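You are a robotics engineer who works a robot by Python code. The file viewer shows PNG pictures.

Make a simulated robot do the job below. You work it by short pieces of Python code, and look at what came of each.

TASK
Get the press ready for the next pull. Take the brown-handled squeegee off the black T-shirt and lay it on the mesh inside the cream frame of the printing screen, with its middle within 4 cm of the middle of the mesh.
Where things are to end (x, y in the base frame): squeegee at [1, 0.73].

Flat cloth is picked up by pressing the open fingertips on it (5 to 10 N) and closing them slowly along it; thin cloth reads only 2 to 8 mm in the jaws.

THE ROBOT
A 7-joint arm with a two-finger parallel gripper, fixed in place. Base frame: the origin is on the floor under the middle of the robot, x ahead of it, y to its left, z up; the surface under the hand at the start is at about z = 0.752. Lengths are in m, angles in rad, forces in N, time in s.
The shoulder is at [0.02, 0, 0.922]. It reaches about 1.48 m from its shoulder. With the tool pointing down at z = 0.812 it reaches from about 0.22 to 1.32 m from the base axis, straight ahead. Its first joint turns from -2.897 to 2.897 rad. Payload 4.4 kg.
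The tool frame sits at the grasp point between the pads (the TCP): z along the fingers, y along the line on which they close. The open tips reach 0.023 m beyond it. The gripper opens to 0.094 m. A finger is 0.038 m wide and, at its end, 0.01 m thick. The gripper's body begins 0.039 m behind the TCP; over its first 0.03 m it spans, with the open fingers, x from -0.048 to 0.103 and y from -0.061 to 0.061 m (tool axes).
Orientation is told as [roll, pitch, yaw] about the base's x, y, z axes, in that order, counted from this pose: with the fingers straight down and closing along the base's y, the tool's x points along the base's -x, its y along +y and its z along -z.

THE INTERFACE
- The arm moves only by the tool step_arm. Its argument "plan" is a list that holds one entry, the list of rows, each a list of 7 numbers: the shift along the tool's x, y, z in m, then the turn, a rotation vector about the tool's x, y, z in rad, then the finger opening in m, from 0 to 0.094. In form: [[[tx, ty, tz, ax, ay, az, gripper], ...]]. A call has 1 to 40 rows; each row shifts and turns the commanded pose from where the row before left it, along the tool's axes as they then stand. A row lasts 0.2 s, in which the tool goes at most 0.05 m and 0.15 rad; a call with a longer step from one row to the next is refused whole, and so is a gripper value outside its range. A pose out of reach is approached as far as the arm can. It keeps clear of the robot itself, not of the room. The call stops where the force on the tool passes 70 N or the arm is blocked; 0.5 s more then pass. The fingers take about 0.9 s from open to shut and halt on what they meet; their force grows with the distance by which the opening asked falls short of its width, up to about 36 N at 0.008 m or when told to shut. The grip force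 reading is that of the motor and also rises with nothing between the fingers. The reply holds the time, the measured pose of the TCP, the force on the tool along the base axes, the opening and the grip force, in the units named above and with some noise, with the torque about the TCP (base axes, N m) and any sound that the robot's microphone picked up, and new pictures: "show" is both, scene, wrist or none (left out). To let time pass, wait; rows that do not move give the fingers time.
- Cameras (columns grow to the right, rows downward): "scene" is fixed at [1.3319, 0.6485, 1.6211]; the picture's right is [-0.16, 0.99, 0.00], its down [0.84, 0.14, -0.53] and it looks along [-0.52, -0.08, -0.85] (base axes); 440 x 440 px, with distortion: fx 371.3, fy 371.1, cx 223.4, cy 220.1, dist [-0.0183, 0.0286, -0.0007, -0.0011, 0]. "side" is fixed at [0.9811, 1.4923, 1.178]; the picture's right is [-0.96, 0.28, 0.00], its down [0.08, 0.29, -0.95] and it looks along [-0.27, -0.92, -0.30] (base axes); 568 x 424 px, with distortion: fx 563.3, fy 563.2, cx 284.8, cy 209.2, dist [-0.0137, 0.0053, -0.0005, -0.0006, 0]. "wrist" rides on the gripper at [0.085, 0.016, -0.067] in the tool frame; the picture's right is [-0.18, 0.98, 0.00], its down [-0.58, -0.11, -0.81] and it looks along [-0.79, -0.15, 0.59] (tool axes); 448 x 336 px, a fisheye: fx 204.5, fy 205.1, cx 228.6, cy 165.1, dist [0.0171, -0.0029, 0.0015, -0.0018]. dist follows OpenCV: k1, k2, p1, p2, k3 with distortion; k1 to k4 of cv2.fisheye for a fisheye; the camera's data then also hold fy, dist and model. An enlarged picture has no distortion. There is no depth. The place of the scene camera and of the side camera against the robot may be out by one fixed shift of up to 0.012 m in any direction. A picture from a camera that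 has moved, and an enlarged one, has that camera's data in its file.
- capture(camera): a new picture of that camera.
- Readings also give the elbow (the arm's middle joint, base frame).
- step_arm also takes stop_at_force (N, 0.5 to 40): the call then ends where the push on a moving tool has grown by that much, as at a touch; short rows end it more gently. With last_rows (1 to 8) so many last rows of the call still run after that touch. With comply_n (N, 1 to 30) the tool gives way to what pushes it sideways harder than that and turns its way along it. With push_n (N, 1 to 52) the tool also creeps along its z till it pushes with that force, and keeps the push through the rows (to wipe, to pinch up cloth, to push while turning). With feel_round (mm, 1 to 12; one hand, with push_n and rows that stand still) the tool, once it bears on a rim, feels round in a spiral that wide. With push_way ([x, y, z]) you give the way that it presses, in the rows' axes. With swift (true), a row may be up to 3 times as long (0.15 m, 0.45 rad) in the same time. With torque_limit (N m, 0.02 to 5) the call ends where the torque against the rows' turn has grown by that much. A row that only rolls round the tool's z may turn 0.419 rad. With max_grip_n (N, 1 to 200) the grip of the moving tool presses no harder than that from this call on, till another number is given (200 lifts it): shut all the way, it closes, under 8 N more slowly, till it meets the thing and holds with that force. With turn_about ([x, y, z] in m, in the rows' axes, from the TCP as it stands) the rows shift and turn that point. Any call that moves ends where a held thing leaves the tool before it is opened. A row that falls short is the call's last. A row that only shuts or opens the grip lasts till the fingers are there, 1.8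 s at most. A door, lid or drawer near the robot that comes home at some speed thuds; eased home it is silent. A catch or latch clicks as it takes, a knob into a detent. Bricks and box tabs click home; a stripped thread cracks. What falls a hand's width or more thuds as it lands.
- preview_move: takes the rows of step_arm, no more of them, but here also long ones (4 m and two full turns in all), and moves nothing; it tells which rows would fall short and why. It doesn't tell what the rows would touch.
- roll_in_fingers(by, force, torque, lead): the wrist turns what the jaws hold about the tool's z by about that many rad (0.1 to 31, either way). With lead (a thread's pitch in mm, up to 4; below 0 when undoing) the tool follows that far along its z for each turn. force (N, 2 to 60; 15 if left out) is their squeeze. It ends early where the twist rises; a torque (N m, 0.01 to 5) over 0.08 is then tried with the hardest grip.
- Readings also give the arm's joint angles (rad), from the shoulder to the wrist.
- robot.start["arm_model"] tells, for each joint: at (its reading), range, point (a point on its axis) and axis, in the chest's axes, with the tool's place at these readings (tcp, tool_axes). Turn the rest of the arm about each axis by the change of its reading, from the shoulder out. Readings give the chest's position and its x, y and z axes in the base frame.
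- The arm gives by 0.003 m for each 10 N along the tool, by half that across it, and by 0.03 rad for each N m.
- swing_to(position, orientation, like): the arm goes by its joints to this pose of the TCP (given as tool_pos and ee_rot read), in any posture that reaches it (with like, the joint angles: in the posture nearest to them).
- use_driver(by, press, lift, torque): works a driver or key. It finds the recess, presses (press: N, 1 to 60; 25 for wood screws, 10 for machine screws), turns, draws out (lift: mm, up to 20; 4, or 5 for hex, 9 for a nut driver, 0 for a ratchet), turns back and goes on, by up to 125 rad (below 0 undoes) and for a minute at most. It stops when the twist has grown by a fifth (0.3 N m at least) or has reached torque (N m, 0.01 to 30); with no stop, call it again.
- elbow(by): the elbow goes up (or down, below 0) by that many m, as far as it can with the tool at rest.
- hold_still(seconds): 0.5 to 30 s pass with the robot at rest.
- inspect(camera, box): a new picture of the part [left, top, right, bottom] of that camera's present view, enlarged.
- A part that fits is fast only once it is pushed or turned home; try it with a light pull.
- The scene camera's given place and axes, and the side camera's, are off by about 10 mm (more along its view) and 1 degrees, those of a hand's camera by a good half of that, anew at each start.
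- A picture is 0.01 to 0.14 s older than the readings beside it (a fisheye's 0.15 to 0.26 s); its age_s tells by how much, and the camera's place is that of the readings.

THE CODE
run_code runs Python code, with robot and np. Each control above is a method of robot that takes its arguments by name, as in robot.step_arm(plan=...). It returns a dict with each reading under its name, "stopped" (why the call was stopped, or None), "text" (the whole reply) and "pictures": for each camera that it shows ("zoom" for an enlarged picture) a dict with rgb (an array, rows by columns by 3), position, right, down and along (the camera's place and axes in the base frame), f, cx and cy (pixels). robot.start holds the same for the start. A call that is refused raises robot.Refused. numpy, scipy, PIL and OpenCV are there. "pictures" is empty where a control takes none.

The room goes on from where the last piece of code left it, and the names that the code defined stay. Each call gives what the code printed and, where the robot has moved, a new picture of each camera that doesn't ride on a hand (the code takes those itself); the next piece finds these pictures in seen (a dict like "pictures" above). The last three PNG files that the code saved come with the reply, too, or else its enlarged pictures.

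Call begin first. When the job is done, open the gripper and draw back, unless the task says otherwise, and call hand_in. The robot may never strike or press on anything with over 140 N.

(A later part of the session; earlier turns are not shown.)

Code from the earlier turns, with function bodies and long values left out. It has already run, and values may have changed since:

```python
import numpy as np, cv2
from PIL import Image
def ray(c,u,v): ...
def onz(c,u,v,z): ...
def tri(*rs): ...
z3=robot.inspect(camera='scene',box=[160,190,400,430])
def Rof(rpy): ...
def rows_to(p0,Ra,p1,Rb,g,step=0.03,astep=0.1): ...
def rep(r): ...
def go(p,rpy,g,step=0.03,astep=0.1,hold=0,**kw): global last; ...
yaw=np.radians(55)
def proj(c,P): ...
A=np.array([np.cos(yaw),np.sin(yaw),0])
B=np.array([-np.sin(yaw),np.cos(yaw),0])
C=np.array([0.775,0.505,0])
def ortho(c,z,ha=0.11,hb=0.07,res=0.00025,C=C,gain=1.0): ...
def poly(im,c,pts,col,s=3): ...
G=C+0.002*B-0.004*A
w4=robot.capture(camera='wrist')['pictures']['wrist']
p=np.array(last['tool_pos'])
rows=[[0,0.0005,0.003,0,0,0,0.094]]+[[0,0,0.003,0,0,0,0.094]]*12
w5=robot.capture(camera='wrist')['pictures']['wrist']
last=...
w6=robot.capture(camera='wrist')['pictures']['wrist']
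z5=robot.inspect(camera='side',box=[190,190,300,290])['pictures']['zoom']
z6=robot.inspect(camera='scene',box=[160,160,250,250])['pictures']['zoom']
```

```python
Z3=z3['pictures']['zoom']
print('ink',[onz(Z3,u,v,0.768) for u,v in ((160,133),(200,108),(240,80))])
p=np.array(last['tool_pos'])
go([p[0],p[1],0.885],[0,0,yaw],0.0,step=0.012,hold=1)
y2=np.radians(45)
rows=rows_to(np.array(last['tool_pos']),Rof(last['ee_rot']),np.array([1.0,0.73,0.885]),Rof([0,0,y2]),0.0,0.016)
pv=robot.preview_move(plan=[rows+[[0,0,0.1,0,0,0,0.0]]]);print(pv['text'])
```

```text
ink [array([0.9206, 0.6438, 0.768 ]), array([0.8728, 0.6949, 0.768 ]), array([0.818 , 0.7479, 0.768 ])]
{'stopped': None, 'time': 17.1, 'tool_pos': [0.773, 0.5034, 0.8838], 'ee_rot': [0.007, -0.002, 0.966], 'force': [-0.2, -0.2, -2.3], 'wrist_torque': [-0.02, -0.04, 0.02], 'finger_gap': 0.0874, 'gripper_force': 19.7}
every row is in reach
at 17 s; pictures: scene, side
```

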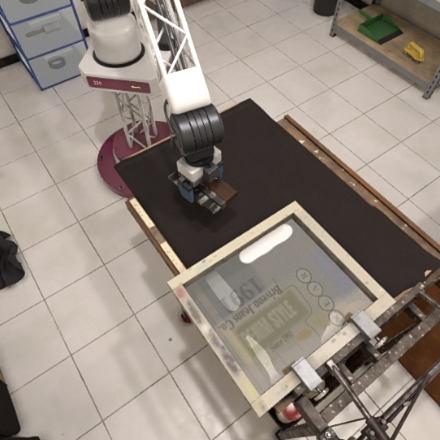

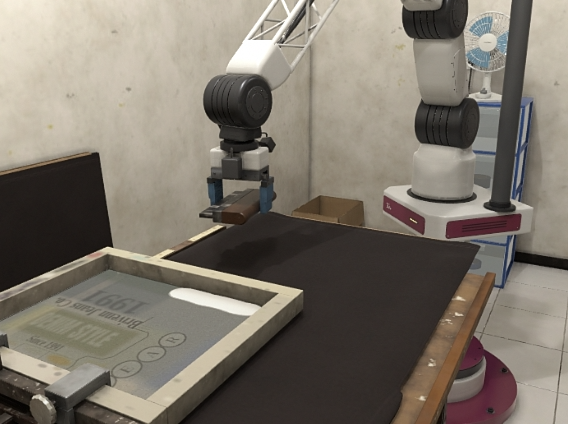

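```python
go([1.0,0.73,0.885],[0,0,y2],0.0,step=0.016,hold=3)
if last['stopped'] is None:
    go([1.0,0.73,0.83],[0,0,y2],0.0,step=0.008,hold=4,stop_at_force=4)
w7=robot.capture(camera='wrist')['pictures']['wrist']
Image.fromarray(cv2.resize(w7['rgb'],None,fx=2,fy=2,interpolation=cv2.INTER_CUBIC)).save('w7.png')
z5=robot.inspect(camera='side',box=[0,190,320,424])['pictures']['zoom']
Image.fromarray(z5['rgb']).save('z5.png')
```

```text
{'stopped': None, 'time': 22.0, 'tool_pos': [0.9996, 0.7292, 0.8857], 'ee_rot': [-0.001, -0.002, 0.787], 'force': [-0.2, -0.3, -2.0], 'wrist_torque': [-0.06, -0.04, -0.03], 'finger_gap': 0.0874, 'gripper_force': 20.0}
{'stopped': None, 'time': 25.2, 'tool_pos': [1.0009, 0.7303, 0.8315], 'ee_rot': [-0.001, -0.002, 0.787], 'force': [0.1, -0.6, -2.7], 'wrist_torque': [0.02, -0.02, -0.01], 'finger_gap': 0.0874, 'gripper_force': 19.7}
at 25 s; pictures: scene, side, w7.png, z5.png
```

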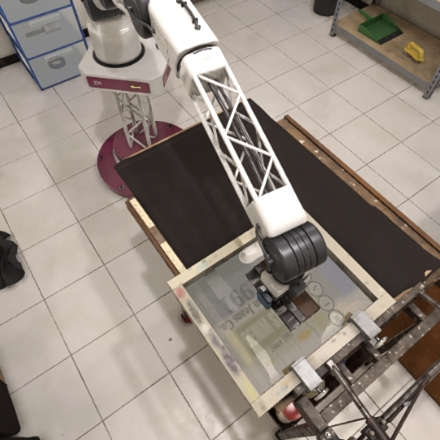

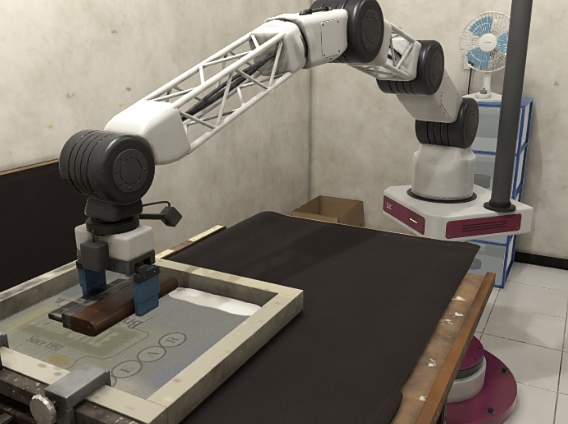

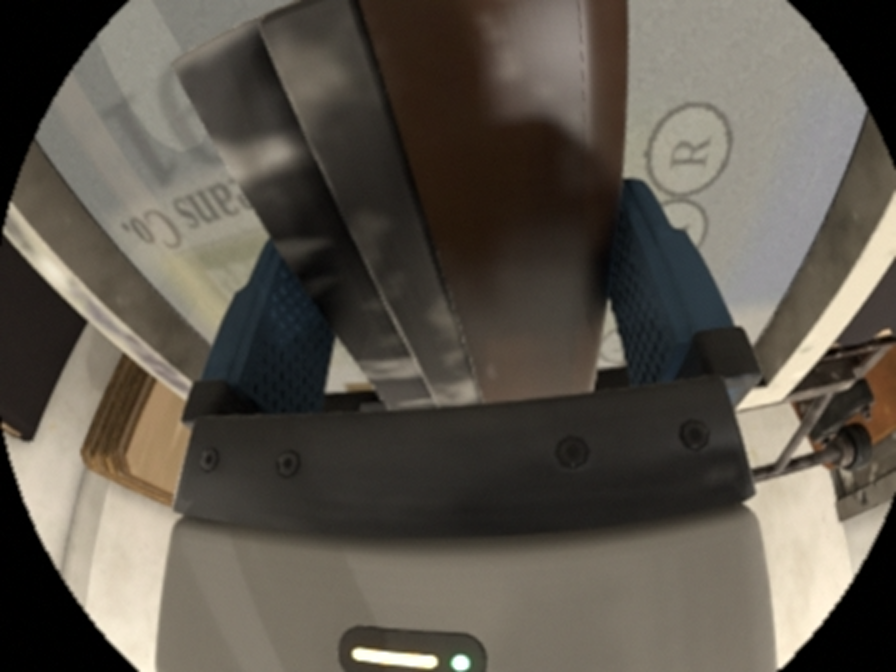

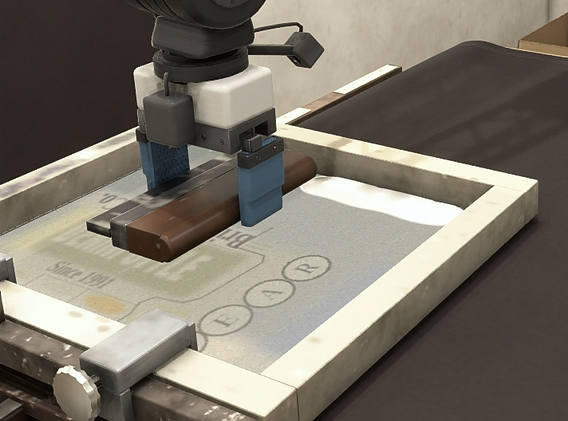

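```python
rows=[[0,0,0.004,0,0,0,0.0]]*5+[[0,0,0.0015,0,0,0,0.0]]*22
last=robot.step_arm(plan=[rows],stop_at_force=3);rep(last)
last=robot.hold_still(seconds=1.0);rep(last)
z5=robot.inspect(camera='side',box=[20,250,220,400])['pictures']['zoom']
Image.fromarray(z5['rgb']).save('z5.png')
w8=robot.capture(camera='wrist')['pictures']['wrist']
Image.fromarray(cv2.resize(w8['rgb'],None,fx=2,fy=2,interpolation=cv2.INTER_CUBIC)).save('w8.png')
```

```text
{'stopped': "stopped in row 18: the force on the tool changed by as much as was asked; the commanded pose now lies on the row's line, as far along as the tool got", 'time': 29.3, 'tool_pos': [0.9997, 0.7301, 0.7958], 'ee_rot': [-0.001, -0.002, 0.787], 'force': [0.0, 0.1, -2.5], 'wrist_torque': [-0.02, -0.02, -0.05], 'finger_gap': 0.0875, 'gripper_force': 19.7}
{'stopped': None, 'time': 30.3, 'tool_pos': [0.9997, 0.7302, 0.796], 'ee_rot': [-0.001, -0.002, 0.787], 'force': [-0.1, 0.4, -2.5], 'wrist_torque': [-0.02, -0.02, 0.02], 'finger_gap': 0.0874, 'gripper_force': 19.5}
at 30 s; pictures: scene, side, z5.png, w8.png
```

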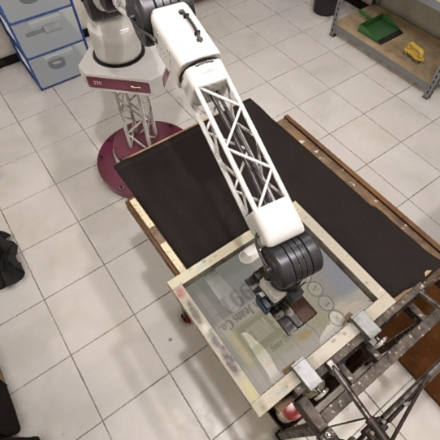

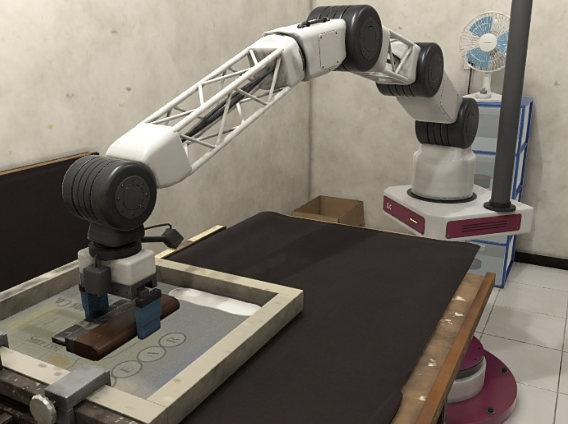

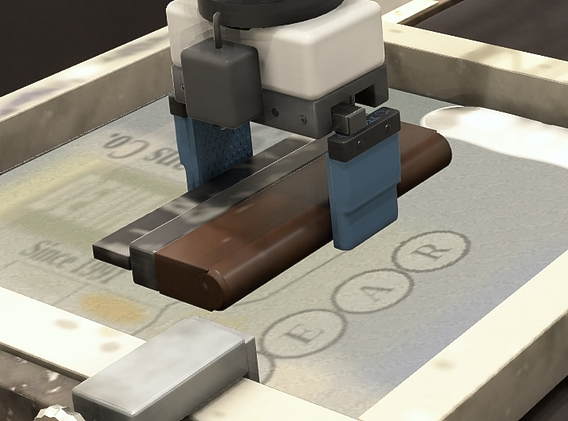

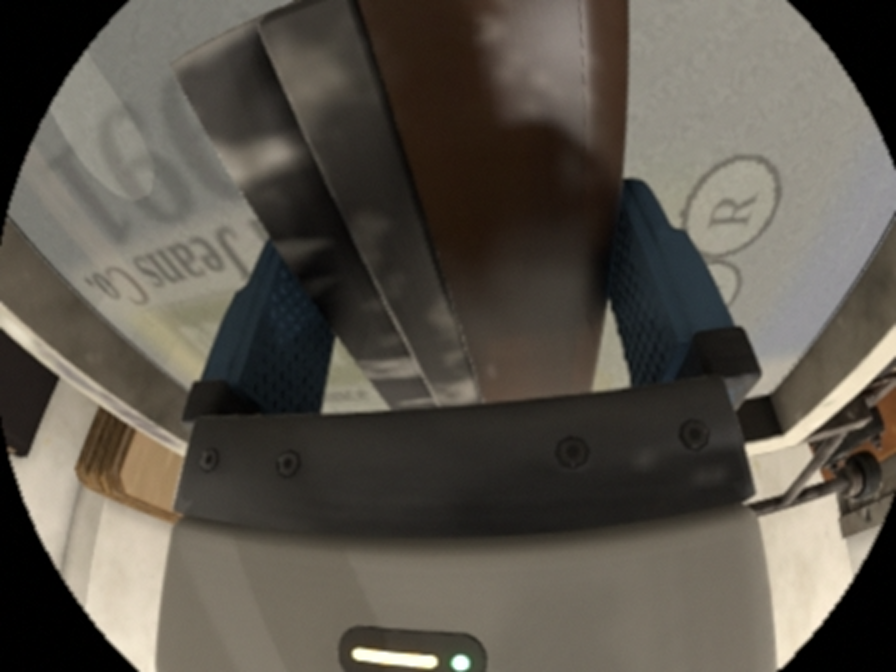

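```python
for i in range(5):
    last=robot.step_arm(plan=[[[0,0,0.0007,0,0,0,0.0]]+[[0,0,0,0,0,0,0.0]]*5]);rep(last)
    if last['force'][2]>-0.8: break
```

```text
{'stopped': None, 'time': 31.5, 'tool_pos': [0.9997, 0.7296, 0.7956], 'ee_rot': [0.001, -0.002, 0.787], 'force': [0.2, -0.5, -1.8], 'wrist_torque': [-0.06, 0.0, -0.01], 'finger_gap': 0.0875, 'gripper_force': 20.0}
{'stopped': None, 'time': 32.8, 'tool_pos': [0.9996, 0.7296, 0.7955], 'ee_rot': [-0.001, -0.004, 0.787], 'force': [-0.2, 1.3, 2.0], 'wrist_torque': [0.23, -0.24, 0.04], 'finger_gap': 0.0875, 'gripper_force': 20.0}
at 33 s; pictures: scene, side
```

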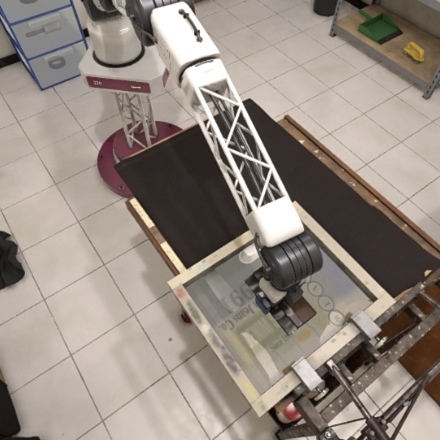

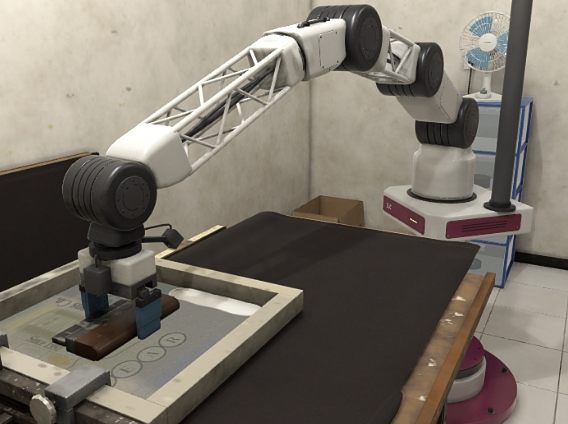

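```python
last=robot.step_arm(plan=[[[0,0,0,0,0,0,0.094]]*5]);rep(last)
if last['finger_gap']>0.092:
    last=robot.step_arm(plan=[[[0,0,-0.003,0,0,0,0.094]]*10+[[0,0,-0.012,0,0,0,0.094]]*5+[[0,0,0,0,0,0,0.094]]*2]);rep(last)
z5=robot.inspect(camera='side',box=[20,230,240,400])['pictures']['zoom']
Image.fromarray(z5['rgb']).save('z5.png')
w9=robot.capture(camera='wrist')['pictures']['wrist']
Image.fromarray(cv2.resize(w9['rgb'],None,fx=2,fy=2,interpolation=cv2.INTER_CUBIC)).save('w9.png')
```

```text
{'stopped': None, 'time': 34.8, 'tool_pos': [1.0011, 0.7295, 0.794], 'ee_rot': [-0.001, -0.004, 0.787], 'force': [0.2, 0.1, -0.6], 'wrist_torque': [0.0, -0.01, 0.0], 'finger_gap': 0.0941, 'gripper_force': 0.1}
{'stopped': None, 'time': 38.3, 'tool_pos': [1.0007, 0.7302, 0.8839], 'ee_rot': [-0.001, -0.004, 0.787], 'force': [-0.3, -0.2, -1.4], 'wrist_torque': [0.01, -0.01, -0.07], 'finger_gap': 0.0941, 'gripper_force': 0.0}
at 38 s; pictures: scene, side, z5.png, w9.png
```

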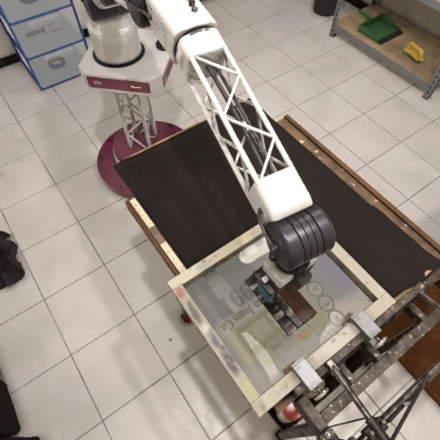

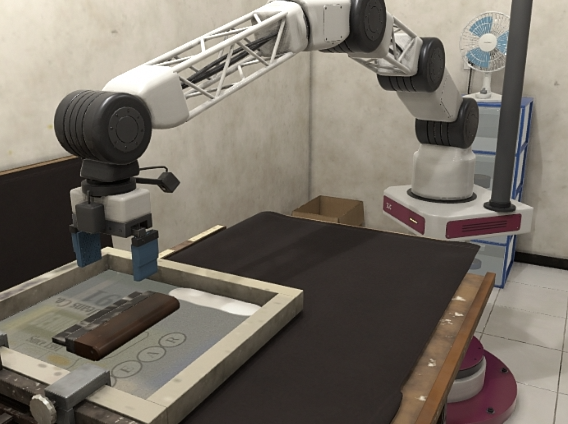

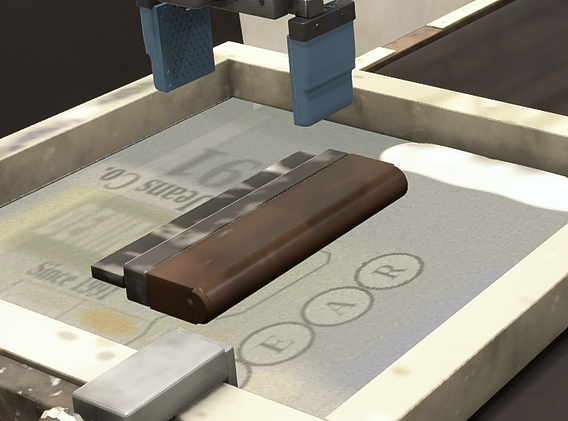

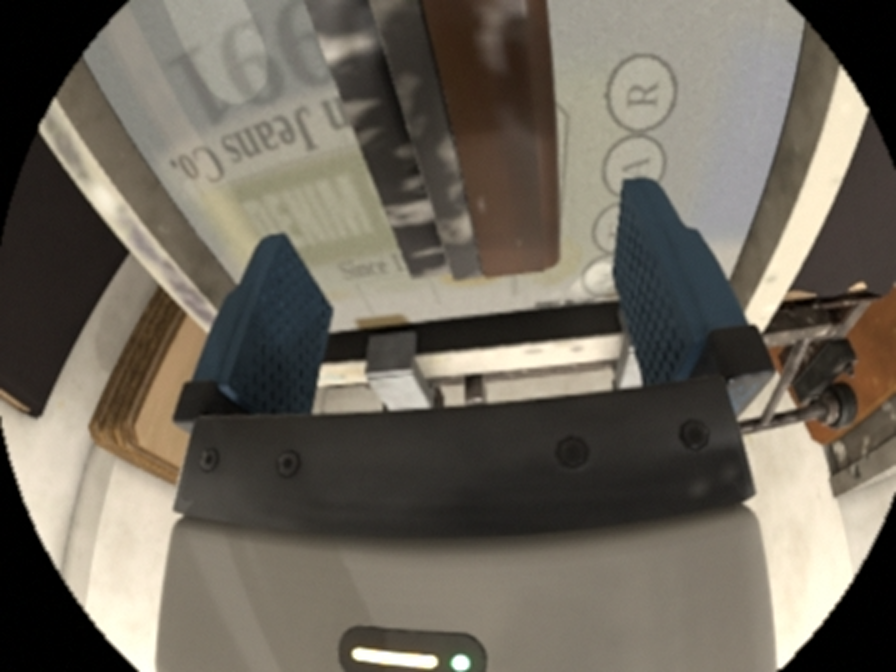

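```python
go([0.97,0.71,0.98],[0,0,y2],0.094,step=0.025)
go([0.62,0.62,1.05],[0,0,y2],0.094,step=0.03,hold=3)
last=robot.hold_still(seconds=2)
zf=robot.inspect(camera='scene',box=[160,190,400,430])['pictures']['zoom']
Image.fromarray(zf['rgb']).save('zf.png')
# top-down view of the screen at the height of the squeegee's top, with the 4 cm circle
res=0.0007;t=np.arange(-0.245,0.245,res);yy,xx=np.meshgrid(t,t)
a45=np.array([1,1,0])/2**.5;b45=np.array([-1,1,0])/2**.5
P=np.array([1,0.73,0.793])+xx[...,None]*a45+yy[...,None]*b45
uv=proj(zf,P).reshape(*xx.shape,2).astype(np.float32)
im=cv2.remap(zf['rgb'],uv[...,0],uv[...,1],cv2.INTER_CUBIC)
c=len(t)//2;cv2.circle(im,(c,c),int(0.04/res),(0,255,0),1);cv2.drawMarker(im,(c,c),(0,255,0))
Image.fromarray(im).save('top.png')
```

```text
{'stopped': None, 'time': 39.8, 'tool_pos': [0.9703, 0.711, 0.9796], 'ee_rot': [0.002, 0.002, 0.779], 'force': [-0.1, 0.2, 0.1], 'wrist_torque': [0.02, 0.02, 0.03], 'finger_gap': 0.0941, 'gripper_force': 0.0}
{'stopped': None, 'time': 43.1, 'tool_pos': [0.6191, 0.6201, 1.0493], 'ee_rot': [-0.004, 0.006, 0.788], 'force': [-0.7, -0.1, -0.5], 'wrist_torque': [0.01, -0.01, 0.01], 'finger_gap': 0.0941, 'gripper_force': 0.1}
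at 45 s; pictures: scene, side, zf.png, top.png
```

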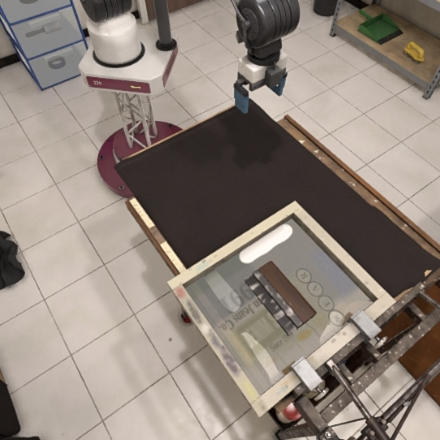

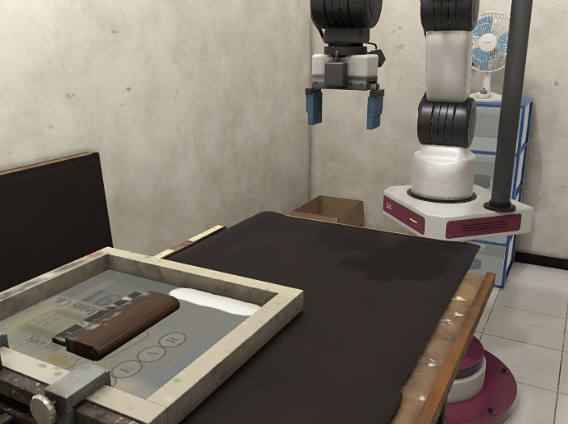

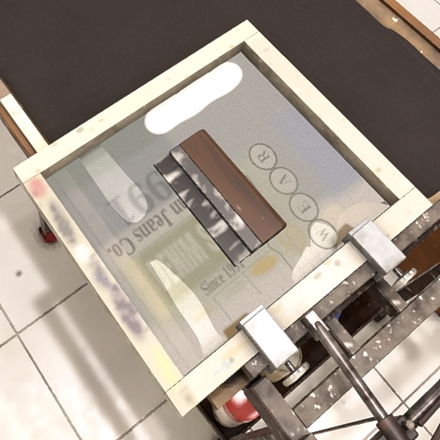

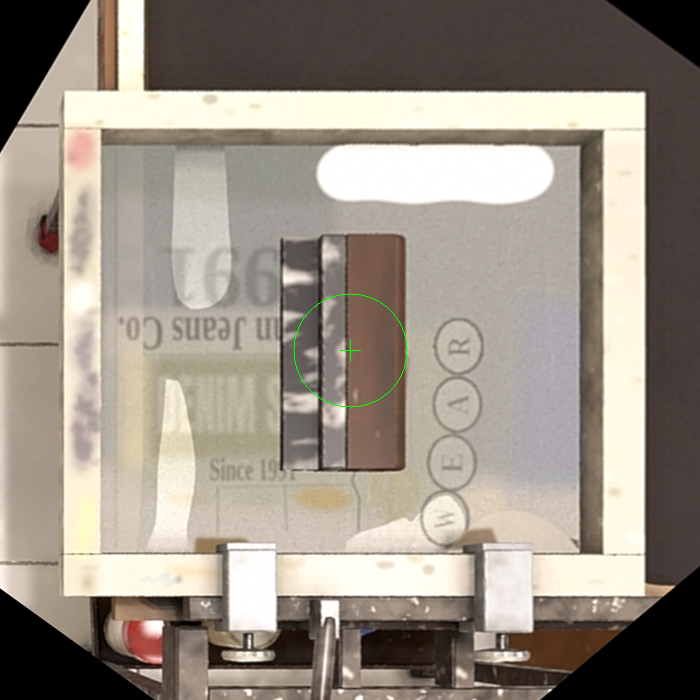

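Request:
hand_in()

```text
Handed in.
```

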